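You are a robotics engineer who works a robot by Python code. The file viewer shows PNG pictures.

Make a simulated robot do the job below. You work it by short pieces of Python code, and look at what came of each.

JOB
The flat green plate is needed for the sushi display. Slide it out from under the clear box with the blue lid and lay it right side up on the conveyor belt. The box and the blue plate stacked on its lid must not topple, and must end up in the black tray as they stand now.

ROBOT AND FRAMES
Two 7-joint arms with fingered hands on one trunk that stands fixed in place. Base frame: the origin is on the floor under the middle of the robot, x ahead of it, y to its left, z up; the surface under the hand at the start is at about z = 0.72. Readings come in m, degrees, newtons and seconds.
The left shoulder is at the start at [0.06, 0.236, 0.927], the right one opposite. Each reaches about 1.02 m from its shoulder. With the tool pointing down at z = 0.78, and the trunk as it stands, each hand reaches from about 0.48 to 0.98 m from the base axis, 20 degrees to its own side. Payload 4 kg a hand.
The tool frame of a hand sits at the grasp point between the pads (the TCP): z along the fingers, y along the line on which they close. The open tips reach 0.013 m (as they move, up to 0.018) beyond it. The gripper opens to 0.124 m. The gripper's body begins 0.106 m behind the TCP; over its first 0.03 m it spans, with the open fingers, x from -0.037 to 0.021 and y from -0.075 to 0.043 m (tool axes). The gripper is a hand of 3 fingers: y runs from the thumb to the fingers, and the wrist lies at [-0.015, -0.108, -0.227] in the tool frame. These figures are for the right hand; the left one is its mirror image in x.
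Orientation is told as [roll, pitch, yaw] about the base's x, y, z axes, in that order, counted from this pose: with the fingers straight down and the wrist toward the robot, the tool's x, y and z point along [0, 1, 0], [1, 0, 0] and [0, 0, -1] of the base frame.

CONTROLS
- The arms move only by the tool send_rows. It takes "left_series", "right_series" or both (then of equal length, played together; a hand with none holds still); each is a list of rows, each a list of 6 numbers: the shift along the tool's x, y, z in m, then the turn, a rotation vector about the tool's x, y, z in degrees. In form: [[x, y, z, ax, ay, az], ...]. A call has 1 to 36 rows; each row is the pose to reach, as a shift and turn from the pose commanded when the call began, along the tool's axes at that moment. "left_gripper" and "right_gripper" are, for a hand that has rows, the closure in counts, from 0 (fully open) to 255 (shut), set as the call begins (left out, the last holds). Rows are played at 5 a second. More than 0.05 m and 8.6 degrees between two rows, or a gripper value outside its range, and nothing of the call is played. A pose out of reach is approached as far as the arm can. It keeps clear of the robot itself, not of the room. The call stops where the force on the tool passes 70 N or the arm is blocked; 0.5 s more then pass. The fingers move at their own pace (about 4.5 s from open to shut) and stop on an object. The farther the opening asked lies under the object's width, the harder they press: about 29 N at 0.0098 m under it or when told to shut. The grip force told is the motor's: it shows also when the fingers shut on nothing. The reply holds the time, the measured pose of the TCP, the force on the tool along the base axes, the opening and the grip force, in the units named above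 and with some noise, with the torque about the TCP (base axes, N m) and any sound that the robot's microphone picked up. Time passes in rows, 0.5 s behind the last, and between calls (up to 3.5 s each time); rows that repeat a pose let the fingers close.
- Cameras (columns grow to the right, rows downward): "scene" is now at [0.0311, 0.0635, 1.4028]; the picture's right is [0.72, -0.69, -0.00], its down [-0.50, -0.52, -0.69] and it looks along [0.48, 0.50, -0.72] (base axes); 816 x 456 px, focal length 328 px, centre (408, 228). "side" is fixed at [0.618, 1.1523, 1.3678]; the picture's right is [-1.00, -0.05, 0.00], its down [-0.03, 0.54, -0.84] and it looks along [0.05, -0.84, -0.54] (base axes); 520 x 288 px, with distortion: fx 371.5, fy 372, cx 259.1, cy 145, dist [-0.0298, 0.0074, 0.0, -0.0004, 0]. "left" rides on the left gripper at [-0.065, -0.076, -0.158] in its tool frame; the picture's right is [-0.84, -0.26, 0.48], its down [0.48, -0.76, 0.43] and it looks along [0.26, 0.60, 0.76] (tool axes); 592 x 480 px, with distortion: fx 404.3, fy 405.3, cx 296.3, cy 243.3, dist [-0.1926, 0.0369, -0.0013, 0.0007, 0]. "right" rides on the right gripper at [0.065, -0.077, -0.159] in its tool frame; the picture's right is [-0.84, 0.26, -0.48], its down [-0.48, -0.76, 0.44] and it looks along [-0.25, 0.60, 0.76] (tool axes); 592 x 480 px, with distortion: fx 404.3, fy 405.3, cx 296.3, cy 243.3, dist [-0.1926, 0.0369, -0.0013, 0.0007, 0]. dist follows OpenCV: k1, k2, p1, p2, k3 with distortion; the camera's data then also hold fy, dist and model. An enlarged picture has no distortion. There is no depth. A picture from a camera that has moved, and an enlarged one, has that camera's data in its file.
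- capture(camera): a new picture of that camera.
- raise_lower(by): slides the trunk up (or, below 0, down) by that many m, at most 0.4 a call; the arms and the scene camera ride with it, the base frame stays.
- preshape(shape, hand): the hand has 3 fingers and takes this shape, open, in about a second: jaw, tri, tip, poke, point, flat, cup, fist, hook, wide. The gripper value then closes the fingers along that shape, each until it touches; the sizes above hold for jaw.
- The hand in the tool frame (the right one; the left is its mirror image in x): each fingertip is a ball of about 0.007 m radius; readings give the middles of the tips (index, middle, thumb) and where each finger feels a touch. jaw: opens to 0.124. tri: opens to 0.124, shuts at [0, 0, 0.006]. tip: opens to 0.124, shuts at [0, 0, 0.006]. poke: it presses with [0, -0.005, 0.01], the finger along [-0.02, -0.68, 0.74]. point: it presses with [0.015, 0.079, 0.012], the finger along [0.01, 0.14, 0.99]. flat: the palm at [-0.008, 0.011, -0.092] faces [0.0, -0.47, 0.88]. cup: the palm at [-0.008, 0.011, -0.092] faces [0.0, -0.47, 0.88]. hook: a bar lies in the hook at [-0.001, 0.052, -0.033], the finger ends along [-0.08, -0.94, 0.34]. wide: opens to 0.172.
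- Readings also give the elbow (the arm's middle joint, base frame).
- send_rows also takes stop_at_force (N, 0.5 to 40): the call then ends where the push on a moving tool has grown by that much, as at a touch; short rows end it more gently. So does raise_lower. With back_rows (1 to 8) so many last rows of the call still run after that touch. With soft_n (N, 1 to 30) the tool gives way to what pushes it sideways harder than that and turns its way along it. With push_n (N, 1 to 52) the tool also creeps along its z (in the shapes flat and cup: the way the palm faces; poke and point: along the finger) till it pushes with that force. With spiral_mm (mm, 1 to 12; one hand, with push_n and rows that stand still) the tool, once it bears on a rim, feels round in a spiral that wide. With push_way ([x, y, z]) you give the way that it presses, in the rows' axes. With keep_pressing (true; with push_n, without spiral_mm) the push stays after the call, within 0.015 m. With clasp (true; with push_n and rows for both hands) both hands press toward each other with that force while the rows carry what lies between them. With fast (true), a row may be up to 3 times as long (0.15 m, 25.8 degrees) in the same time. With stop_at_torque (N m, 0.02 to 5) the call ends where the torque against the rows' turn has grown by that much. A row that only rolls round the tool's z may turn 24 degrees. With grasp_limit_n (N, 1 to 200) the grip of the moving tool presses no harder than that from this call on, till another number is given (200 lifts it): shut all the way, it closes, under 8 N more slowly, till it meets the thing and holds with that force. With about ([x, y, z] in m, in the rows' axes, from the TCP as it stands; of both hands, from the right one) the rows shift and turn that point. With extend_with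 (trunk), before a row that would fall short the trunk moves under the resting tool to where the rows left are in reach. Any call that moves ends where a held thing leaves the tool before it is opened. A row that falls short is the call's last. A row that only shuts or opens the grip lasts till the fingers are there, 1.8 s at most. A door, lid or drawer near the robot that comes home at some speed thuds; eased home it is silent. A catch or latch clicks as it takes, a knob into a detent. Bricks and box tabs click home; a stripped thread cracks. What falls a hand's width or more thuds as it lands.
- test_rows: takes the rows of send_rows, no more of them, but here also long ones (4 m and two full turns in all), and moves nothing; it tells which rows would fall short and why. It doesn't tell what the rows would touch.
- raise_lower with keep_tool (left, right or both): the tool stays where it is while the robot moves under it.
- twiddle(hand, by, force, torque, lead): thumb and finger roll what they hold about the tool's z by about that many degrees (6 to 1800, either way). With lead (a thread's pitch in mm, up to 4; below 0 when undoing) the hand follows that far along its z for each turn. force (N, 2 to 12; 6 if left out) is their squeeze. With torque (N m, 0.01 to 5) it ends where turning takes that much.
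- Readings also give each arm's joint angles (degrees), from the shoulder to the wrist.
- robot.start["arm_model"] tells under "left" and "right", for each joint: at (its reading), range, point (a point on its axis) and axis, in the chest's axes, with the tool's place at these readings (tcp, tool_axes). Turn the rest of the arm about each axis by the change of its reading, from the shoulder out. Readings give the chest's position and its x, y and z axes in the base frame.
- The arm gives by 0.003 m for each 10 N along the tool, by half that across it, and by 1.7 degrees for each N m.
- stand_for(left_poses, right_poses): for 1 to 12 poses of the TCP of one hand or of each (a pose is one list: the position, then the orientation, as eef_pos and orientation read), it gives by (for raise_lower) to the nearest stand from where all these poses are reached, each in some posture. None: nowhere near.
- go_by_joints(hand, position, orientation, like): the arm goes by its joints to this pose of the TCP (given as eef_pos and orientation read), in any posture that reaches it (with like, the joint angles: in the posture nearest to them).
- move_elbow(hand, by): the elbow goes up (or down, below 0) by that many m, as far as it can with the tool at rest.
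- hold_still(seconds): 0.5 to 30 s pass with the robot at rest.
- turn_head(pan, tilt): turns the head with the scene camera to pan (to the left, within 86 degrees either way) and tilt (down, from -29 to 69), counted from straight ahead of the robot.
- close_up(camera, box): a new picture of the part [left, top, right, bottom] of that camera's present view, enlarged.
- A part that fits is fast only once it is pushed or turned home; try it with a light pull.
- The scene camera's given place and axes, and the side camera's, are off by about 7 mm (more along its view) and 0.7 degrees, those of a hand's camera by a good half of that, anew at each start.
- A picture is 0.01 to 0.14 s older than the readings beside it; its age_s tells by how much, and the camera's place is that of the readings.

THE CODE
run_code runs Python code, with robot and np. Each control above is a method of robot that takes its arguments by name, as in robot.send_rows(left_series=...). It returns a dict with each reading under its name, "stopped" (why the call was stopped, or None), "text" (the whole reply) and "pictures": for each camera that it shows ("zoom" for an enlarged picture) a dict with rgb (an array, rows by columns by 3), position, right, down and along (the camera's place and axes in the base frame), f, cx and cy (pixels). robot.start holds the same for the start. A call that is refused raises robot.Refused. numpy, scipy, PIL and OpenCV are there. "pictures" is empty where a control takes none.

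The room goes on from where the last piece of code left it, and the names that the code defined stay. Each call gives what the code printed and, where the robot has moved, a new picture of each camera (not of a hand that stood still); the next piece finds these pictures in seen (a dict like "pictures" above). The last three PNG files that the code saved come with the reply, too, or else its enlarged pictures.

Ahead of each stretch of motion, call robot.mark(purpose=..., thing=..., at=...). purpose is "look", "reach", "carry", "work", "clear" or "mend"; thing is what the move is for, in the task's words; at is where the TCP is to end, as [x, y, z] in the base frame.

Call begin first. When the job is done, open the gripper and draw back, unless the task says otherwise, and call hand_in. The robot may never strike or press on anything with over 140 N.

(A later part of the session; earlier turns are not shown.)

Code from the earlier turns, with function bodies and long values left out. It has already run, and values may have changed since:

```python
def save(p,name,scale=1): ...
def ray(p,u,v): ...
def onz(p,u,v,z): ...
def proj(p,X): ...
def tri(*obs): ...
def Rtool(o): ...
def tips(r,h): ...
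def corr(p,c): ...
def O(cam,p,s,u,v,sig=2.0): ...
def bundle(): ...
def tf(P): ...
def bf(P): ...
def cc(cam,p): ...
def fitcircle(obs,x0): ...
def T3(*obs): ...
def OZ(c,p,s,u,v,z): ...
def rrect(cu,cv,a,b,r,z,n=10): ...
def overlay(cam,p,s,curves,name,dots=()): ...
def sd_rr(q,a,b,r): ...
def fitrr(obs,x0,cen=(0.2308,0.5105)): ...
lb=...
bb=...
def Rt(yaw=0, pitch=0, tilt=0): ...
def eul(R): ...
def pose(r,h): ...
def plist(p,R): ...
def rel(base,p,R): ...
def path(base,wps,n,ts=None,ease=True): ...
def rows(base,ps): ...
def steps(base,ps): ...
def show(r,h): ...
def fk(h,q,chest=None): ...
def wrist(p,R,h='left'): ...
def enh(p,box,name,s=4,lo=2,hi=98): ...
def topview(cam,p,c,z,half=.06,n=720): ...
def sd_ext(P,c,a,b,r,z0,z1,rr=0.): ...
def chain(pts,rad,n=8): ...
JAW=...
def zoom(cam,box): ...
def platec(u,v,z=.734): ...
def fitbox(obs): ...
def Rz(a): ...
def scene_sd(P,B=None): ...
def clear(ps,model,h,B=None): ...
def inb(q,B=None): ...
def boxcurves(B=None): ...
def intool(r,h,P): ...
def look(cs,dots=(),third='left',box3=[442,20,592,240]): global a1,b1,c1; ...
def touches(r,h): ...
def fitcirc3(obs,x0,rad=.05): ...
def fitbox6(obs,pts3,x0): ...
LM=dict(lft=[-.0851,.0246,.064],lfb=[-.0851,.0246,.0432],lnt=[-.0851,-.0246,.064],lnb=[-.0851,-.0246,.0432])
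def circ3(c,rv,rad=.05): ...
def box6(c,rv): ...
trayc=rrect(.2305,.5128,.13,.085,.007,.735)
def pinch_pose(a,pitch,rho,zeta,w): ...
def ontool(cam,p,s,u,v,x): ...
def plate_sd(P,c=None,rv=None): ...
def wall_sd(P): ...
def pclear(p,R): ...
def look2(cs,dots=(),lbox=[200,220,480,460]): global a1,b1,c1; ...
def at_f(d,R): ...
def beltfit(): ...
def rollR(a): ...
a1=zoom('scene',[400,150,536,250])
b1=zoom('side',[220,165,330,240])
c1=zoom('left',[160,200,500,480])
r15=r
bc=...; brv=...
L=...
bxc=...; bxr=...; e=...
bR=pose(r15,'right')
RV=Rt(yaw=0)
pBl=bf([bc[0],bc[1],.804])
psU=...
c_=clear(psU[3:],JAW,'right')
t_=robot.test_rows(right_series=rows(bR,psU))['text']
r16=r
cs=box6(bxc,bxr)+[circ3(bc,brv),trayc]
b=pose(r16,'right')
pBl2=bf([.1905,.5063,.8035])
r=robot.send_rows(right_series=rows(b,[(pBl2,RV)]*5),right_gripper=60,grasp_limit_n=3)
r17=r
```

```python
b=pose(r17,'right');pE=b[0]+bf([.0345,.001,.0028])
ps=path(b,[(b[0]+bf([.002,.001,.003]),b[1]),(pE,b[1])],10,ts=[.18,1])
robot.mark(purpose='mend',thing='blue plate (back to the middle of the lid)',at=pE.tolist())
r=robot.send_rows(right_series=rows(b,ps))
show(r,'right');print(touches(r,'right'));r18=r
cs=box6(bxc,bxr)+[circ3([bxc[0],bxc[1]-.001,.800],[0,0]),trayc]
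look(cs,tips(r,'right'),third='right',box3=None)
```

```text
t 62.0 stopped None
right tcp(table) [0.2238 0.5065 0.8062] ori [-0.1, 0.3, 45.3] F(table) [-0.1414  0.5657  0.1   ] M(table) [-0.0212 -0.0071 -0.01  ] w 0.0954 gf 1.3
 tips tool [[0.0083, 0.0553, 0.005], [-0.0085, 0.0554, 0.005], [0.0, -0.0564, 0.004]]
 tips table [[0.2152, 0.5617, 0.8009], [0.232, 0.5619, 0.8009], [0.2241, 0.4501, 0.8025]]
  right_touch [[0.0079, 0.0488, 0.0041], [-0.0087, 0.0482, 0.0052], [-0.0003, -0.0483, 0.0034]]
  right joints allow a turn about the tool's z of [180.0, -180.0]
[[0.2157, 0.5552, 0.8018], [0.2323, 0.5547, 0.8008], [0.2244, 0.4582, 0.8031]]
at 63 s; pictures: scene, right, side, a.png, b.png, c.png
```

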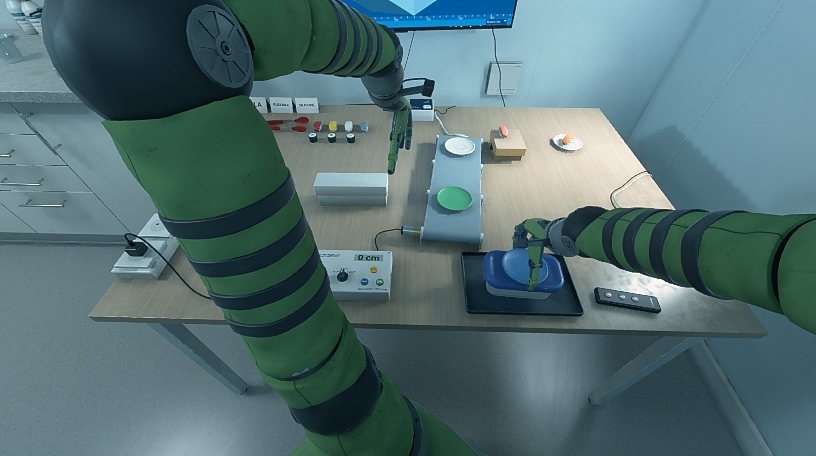

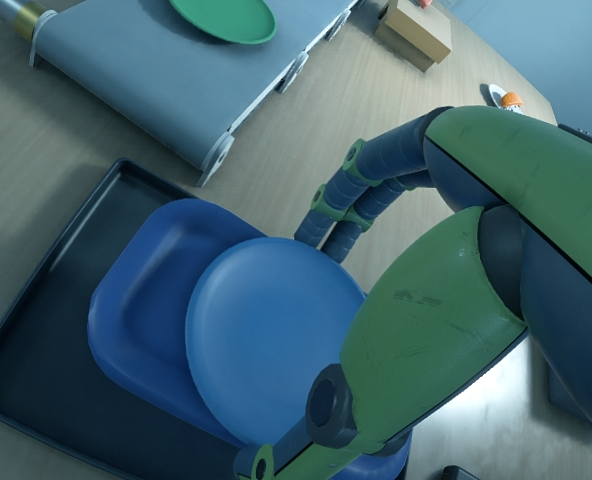

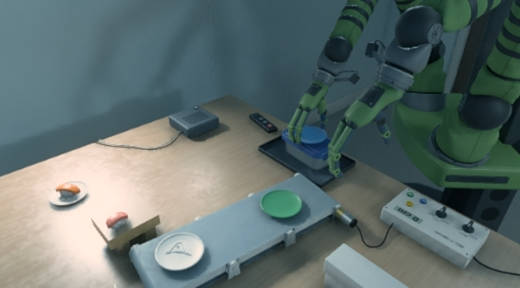

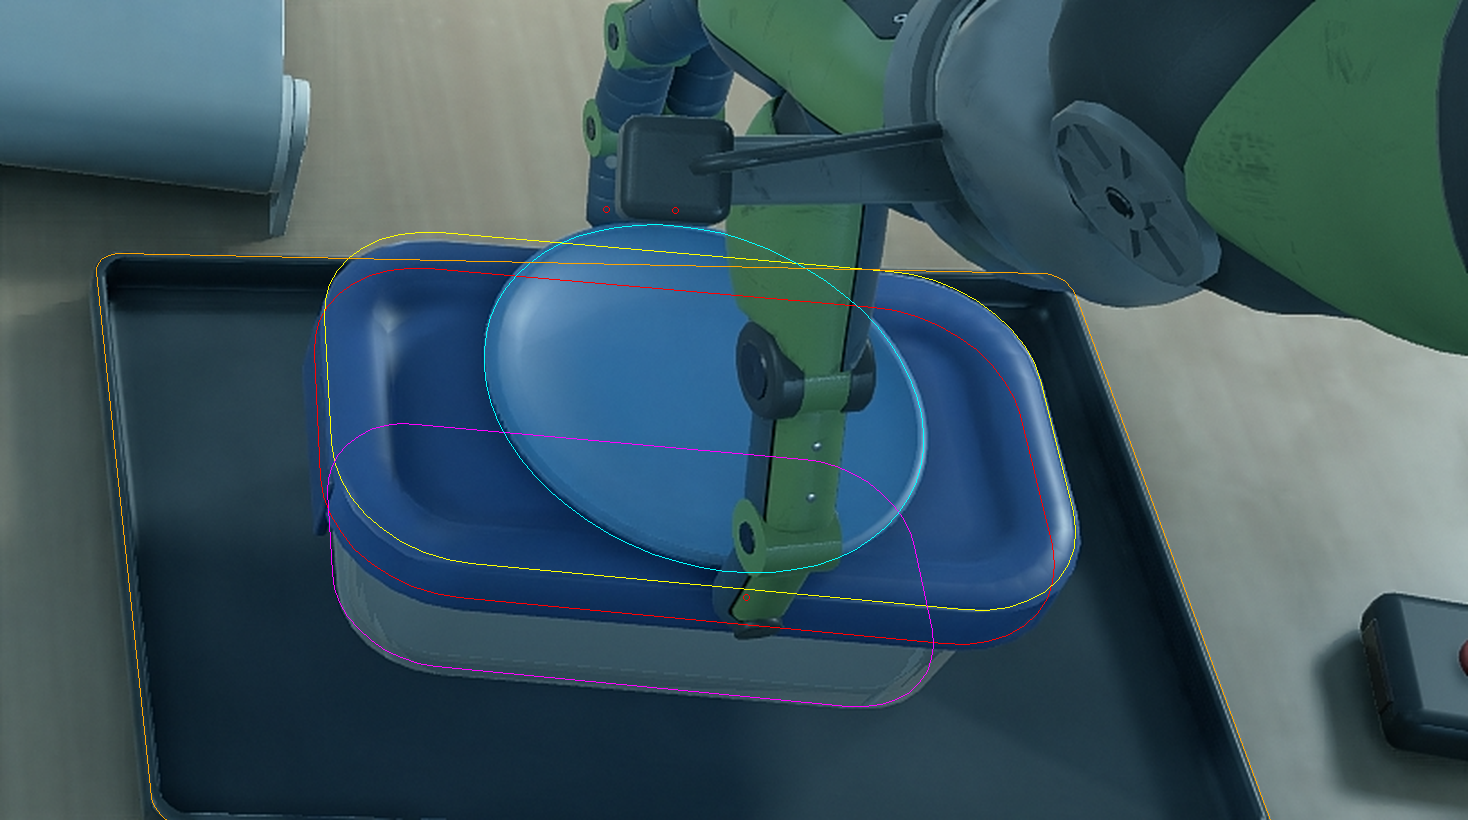

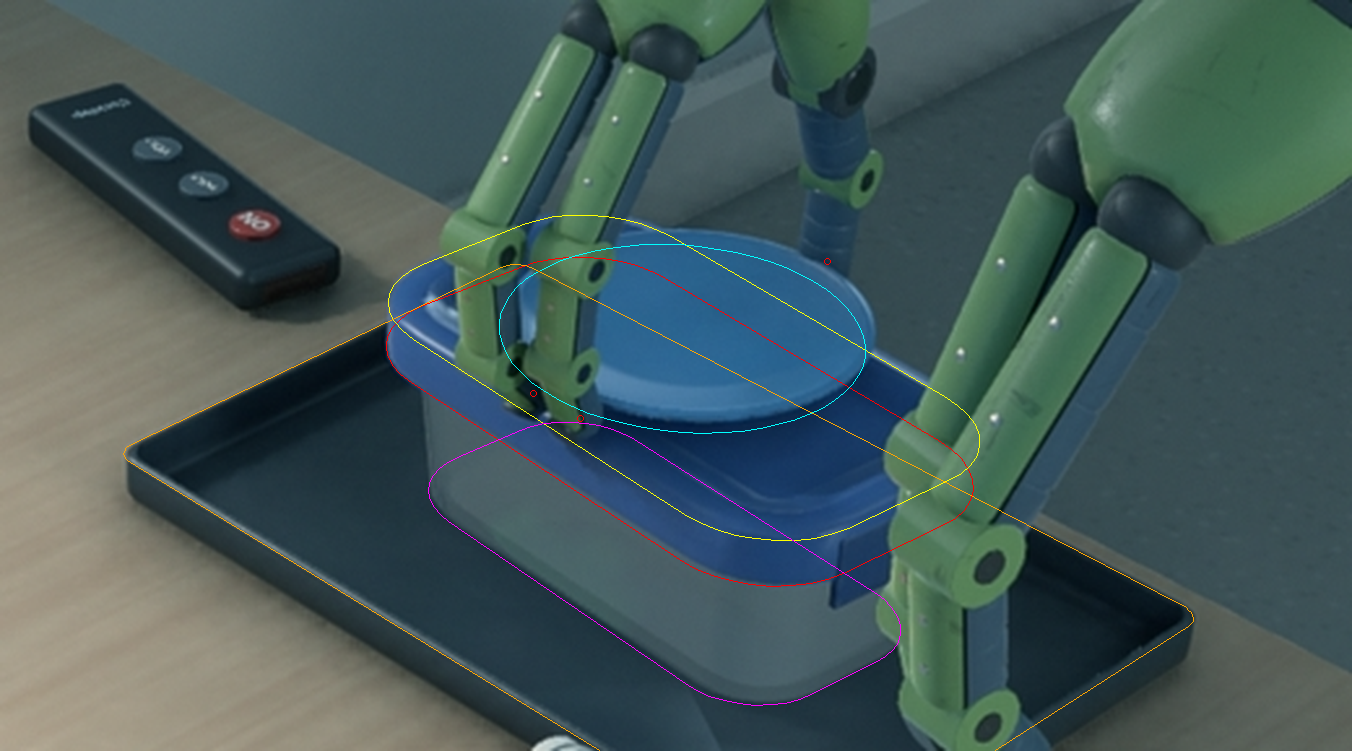

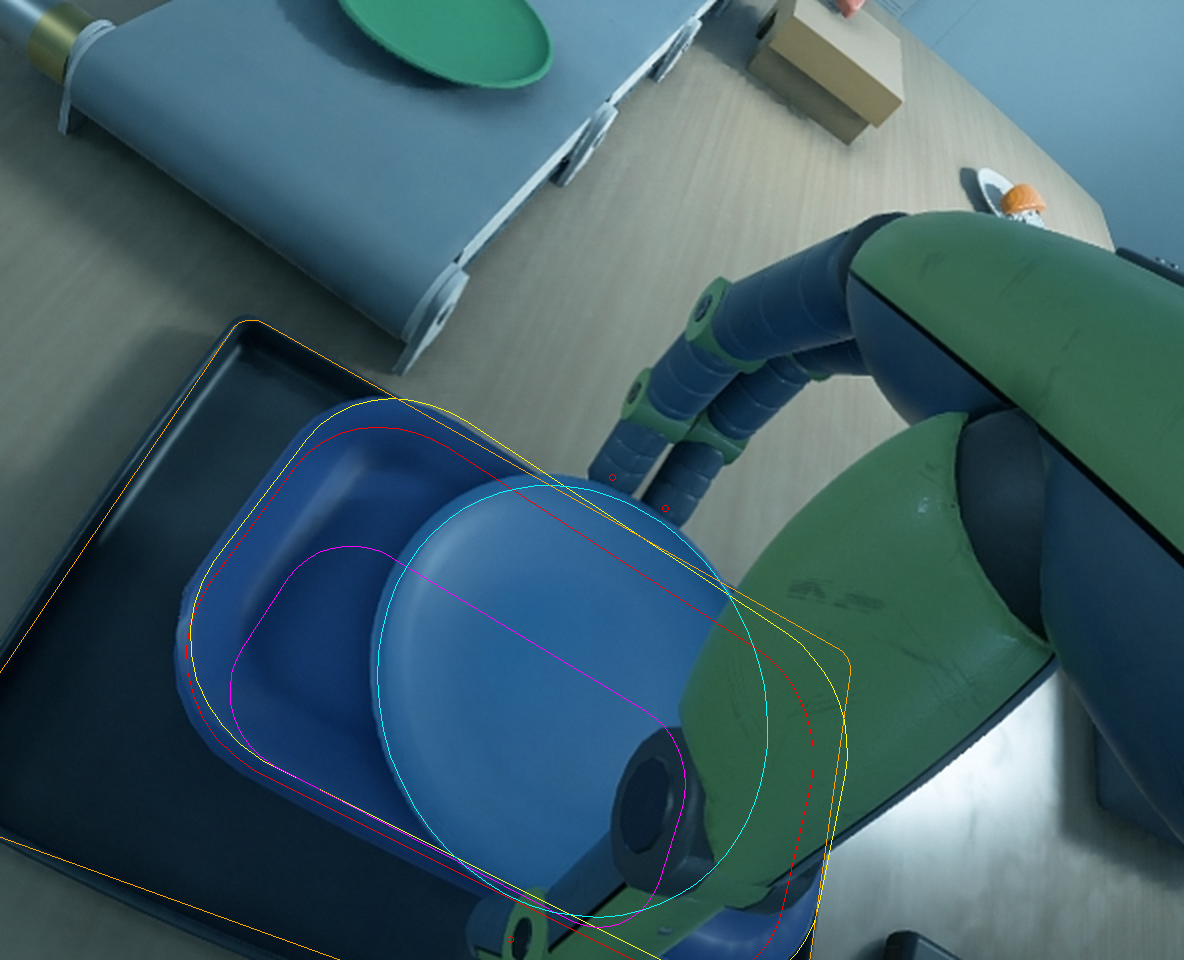

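```python
b=pose(r18,'right');pD2=b[0]+bf([.0015,.0005,-.003])
robot.mark(purpose='mend',thing='blue plate (back to the middle of the lid)',at=pD2.tolist())
r=robot.send_rows(right_series=rows(b,path(b,[(pD2,b[1])],2,ease=False)))
b=pose(r,'right');pF=bf([.36,.52,.96]);RF=Rt(yaw=-20)
ps=[b]*3+path(b,[(b[0]+bf([.004,0,.04]),b[1]),(pF,RF)],14,ts=[.3,1])
t_=robot.test_rows(right_series=rows(b,ps))['text'];assert t_.startswith('every'),t_
robot.mark(purpose='clear',thing='blue plate',at=pF.tolist())
r=robot.send_rows(right_series=rows(b,ps),right_gripper=0)
show(r,'right');show(r,'left');r19=r
a1=zoom('scene',[460,225,596,311]);b1=zoom('side',[240,105,365,230]);c1=zoom('scene',[280,120,600,325])
save(a1,'a.png',1.8);save(b1,'b.png',2.4);save(c1,'c.png',1.8)
```

```text
t 69.8 stopped None
right tcp(table) [0.3608 0.5181 0.9602] ori [0.0, -0.3, 24.7] F(table) [-0.3536 -0.7778 -0.3   ] M(table) [-0.      0.0141 -0.01  ] w 0.1236 gf 0.0
 tips tool [[0.0086, 0.0681, 0.0055], [-0.009, 0.0685, 0.005], [0.0, -0.0696, 0.0029]]
 tips table [[0.3764, 0.585, 0.9551], [0.3931, 0.5792, 0.9556], [0.3367, 0.4528, 0.9569]]
  right joints allow a turn about the tool's z of [110.0, -120.0]
t 69.8 stopped None
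left tcp(table) [-0.0607  0.6885  0.9585] ori [0.2, 10.2, 35.1] F(table) [-0.1414  0.1414  0.8   ] M(table) [ 0.     -0.0283  0.02  ] w 0.1178 gf 0.0
 tips tool [[-0.0087, 0.0678, 0.0053], [0.0082, 0.0694, 0.0052], [0.0004, -0.0693, 0.002]]
 tips table [[-0.0409, 0.7518, 0.9412], [-0.0573, 0.7563, 0.9411], [-0.0729, 0.621, 0.9688]]
  right joints allow a turn about the tool's z of [110.0, -120.0]
at 71 s; pictures: scene, right, side, a.png, b.png, c.png
```

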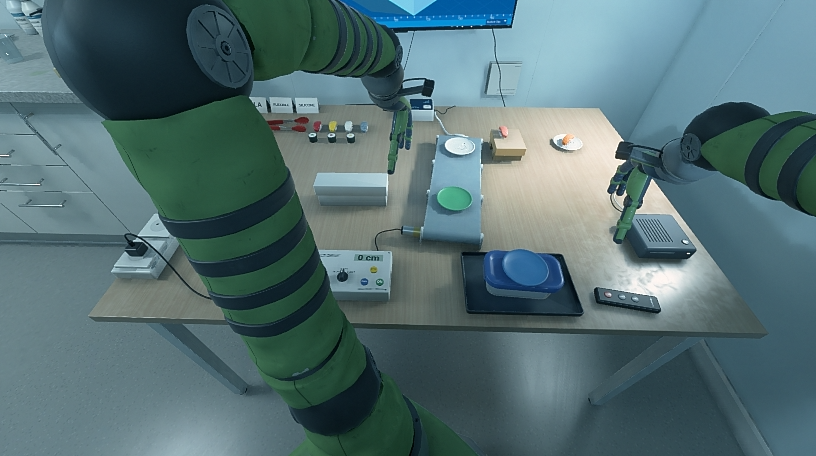

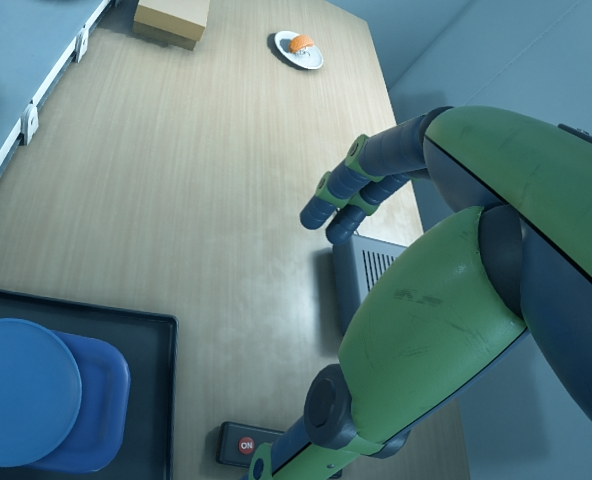

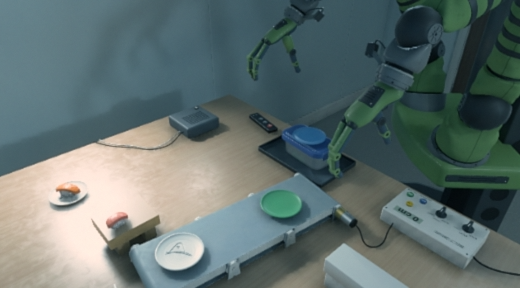

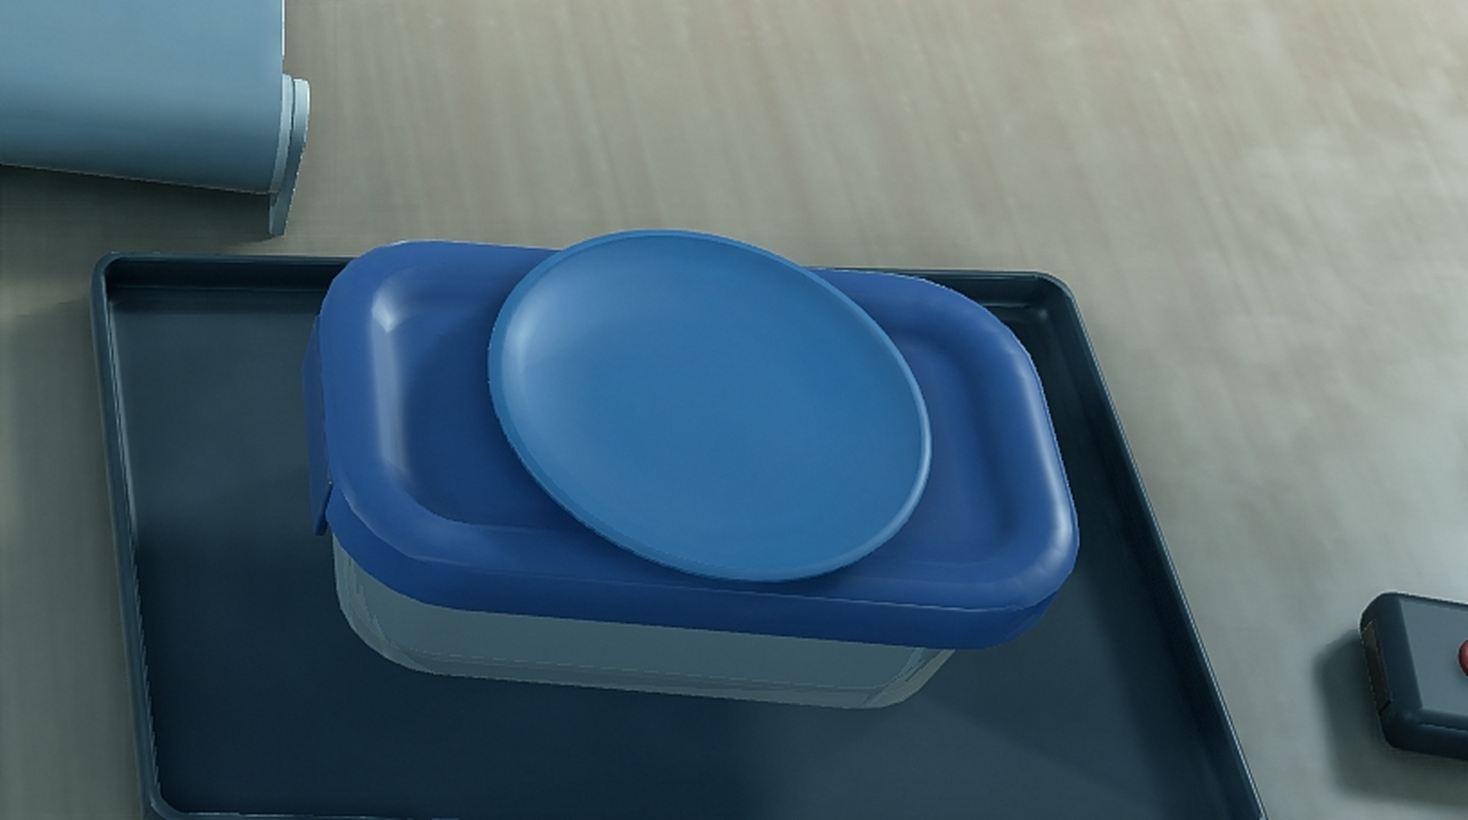

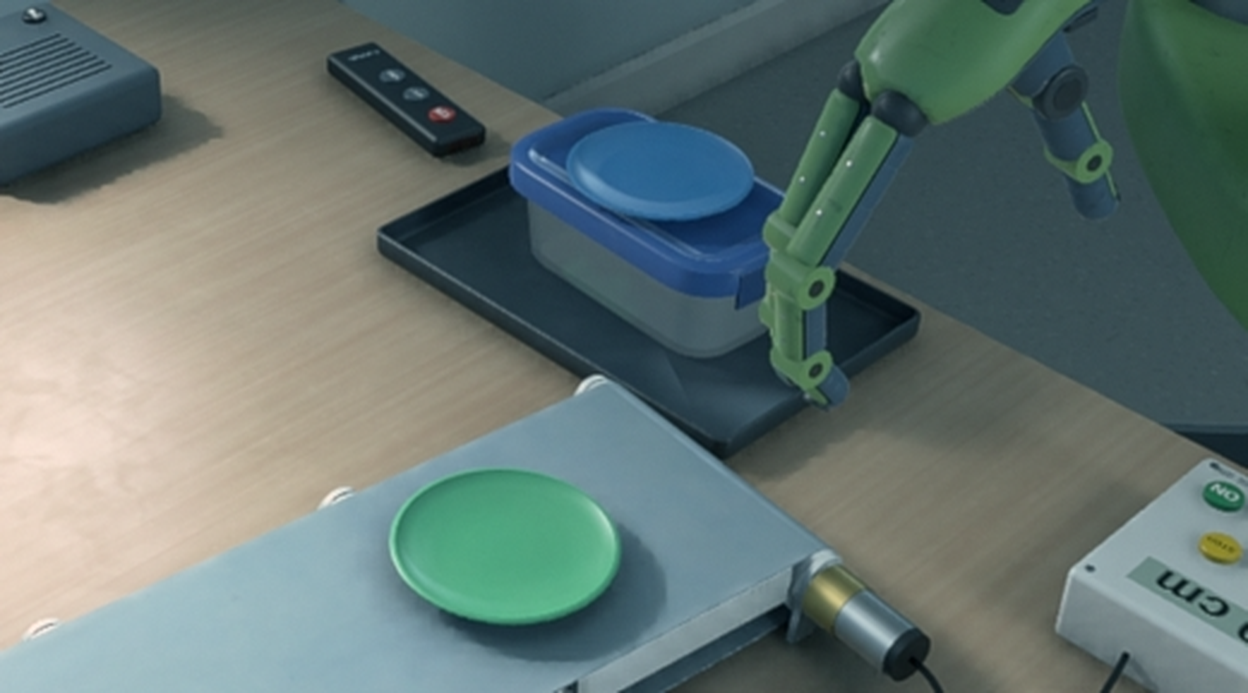

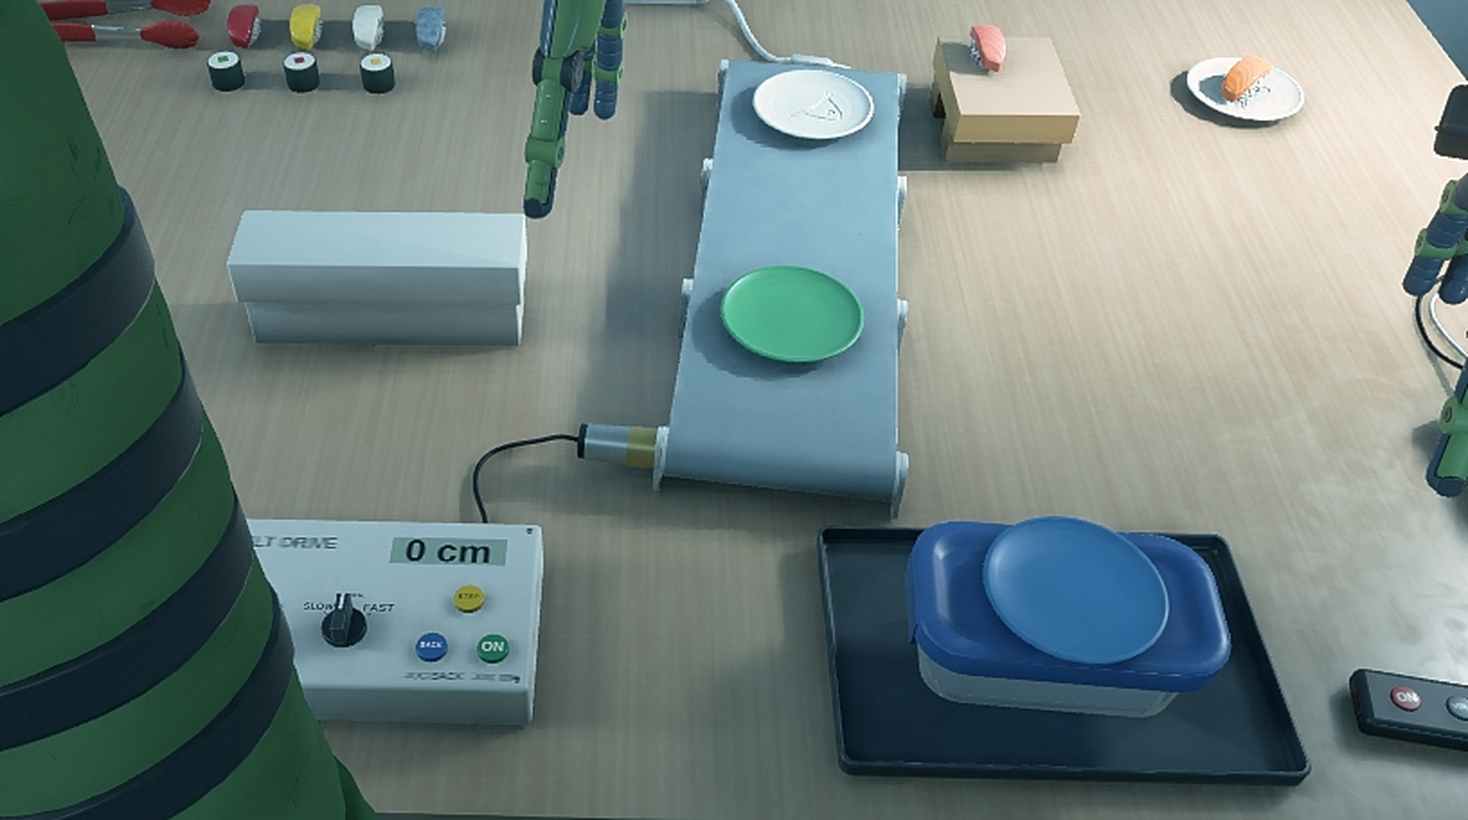

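Request:
hand_in()

```text
Handed in.
```

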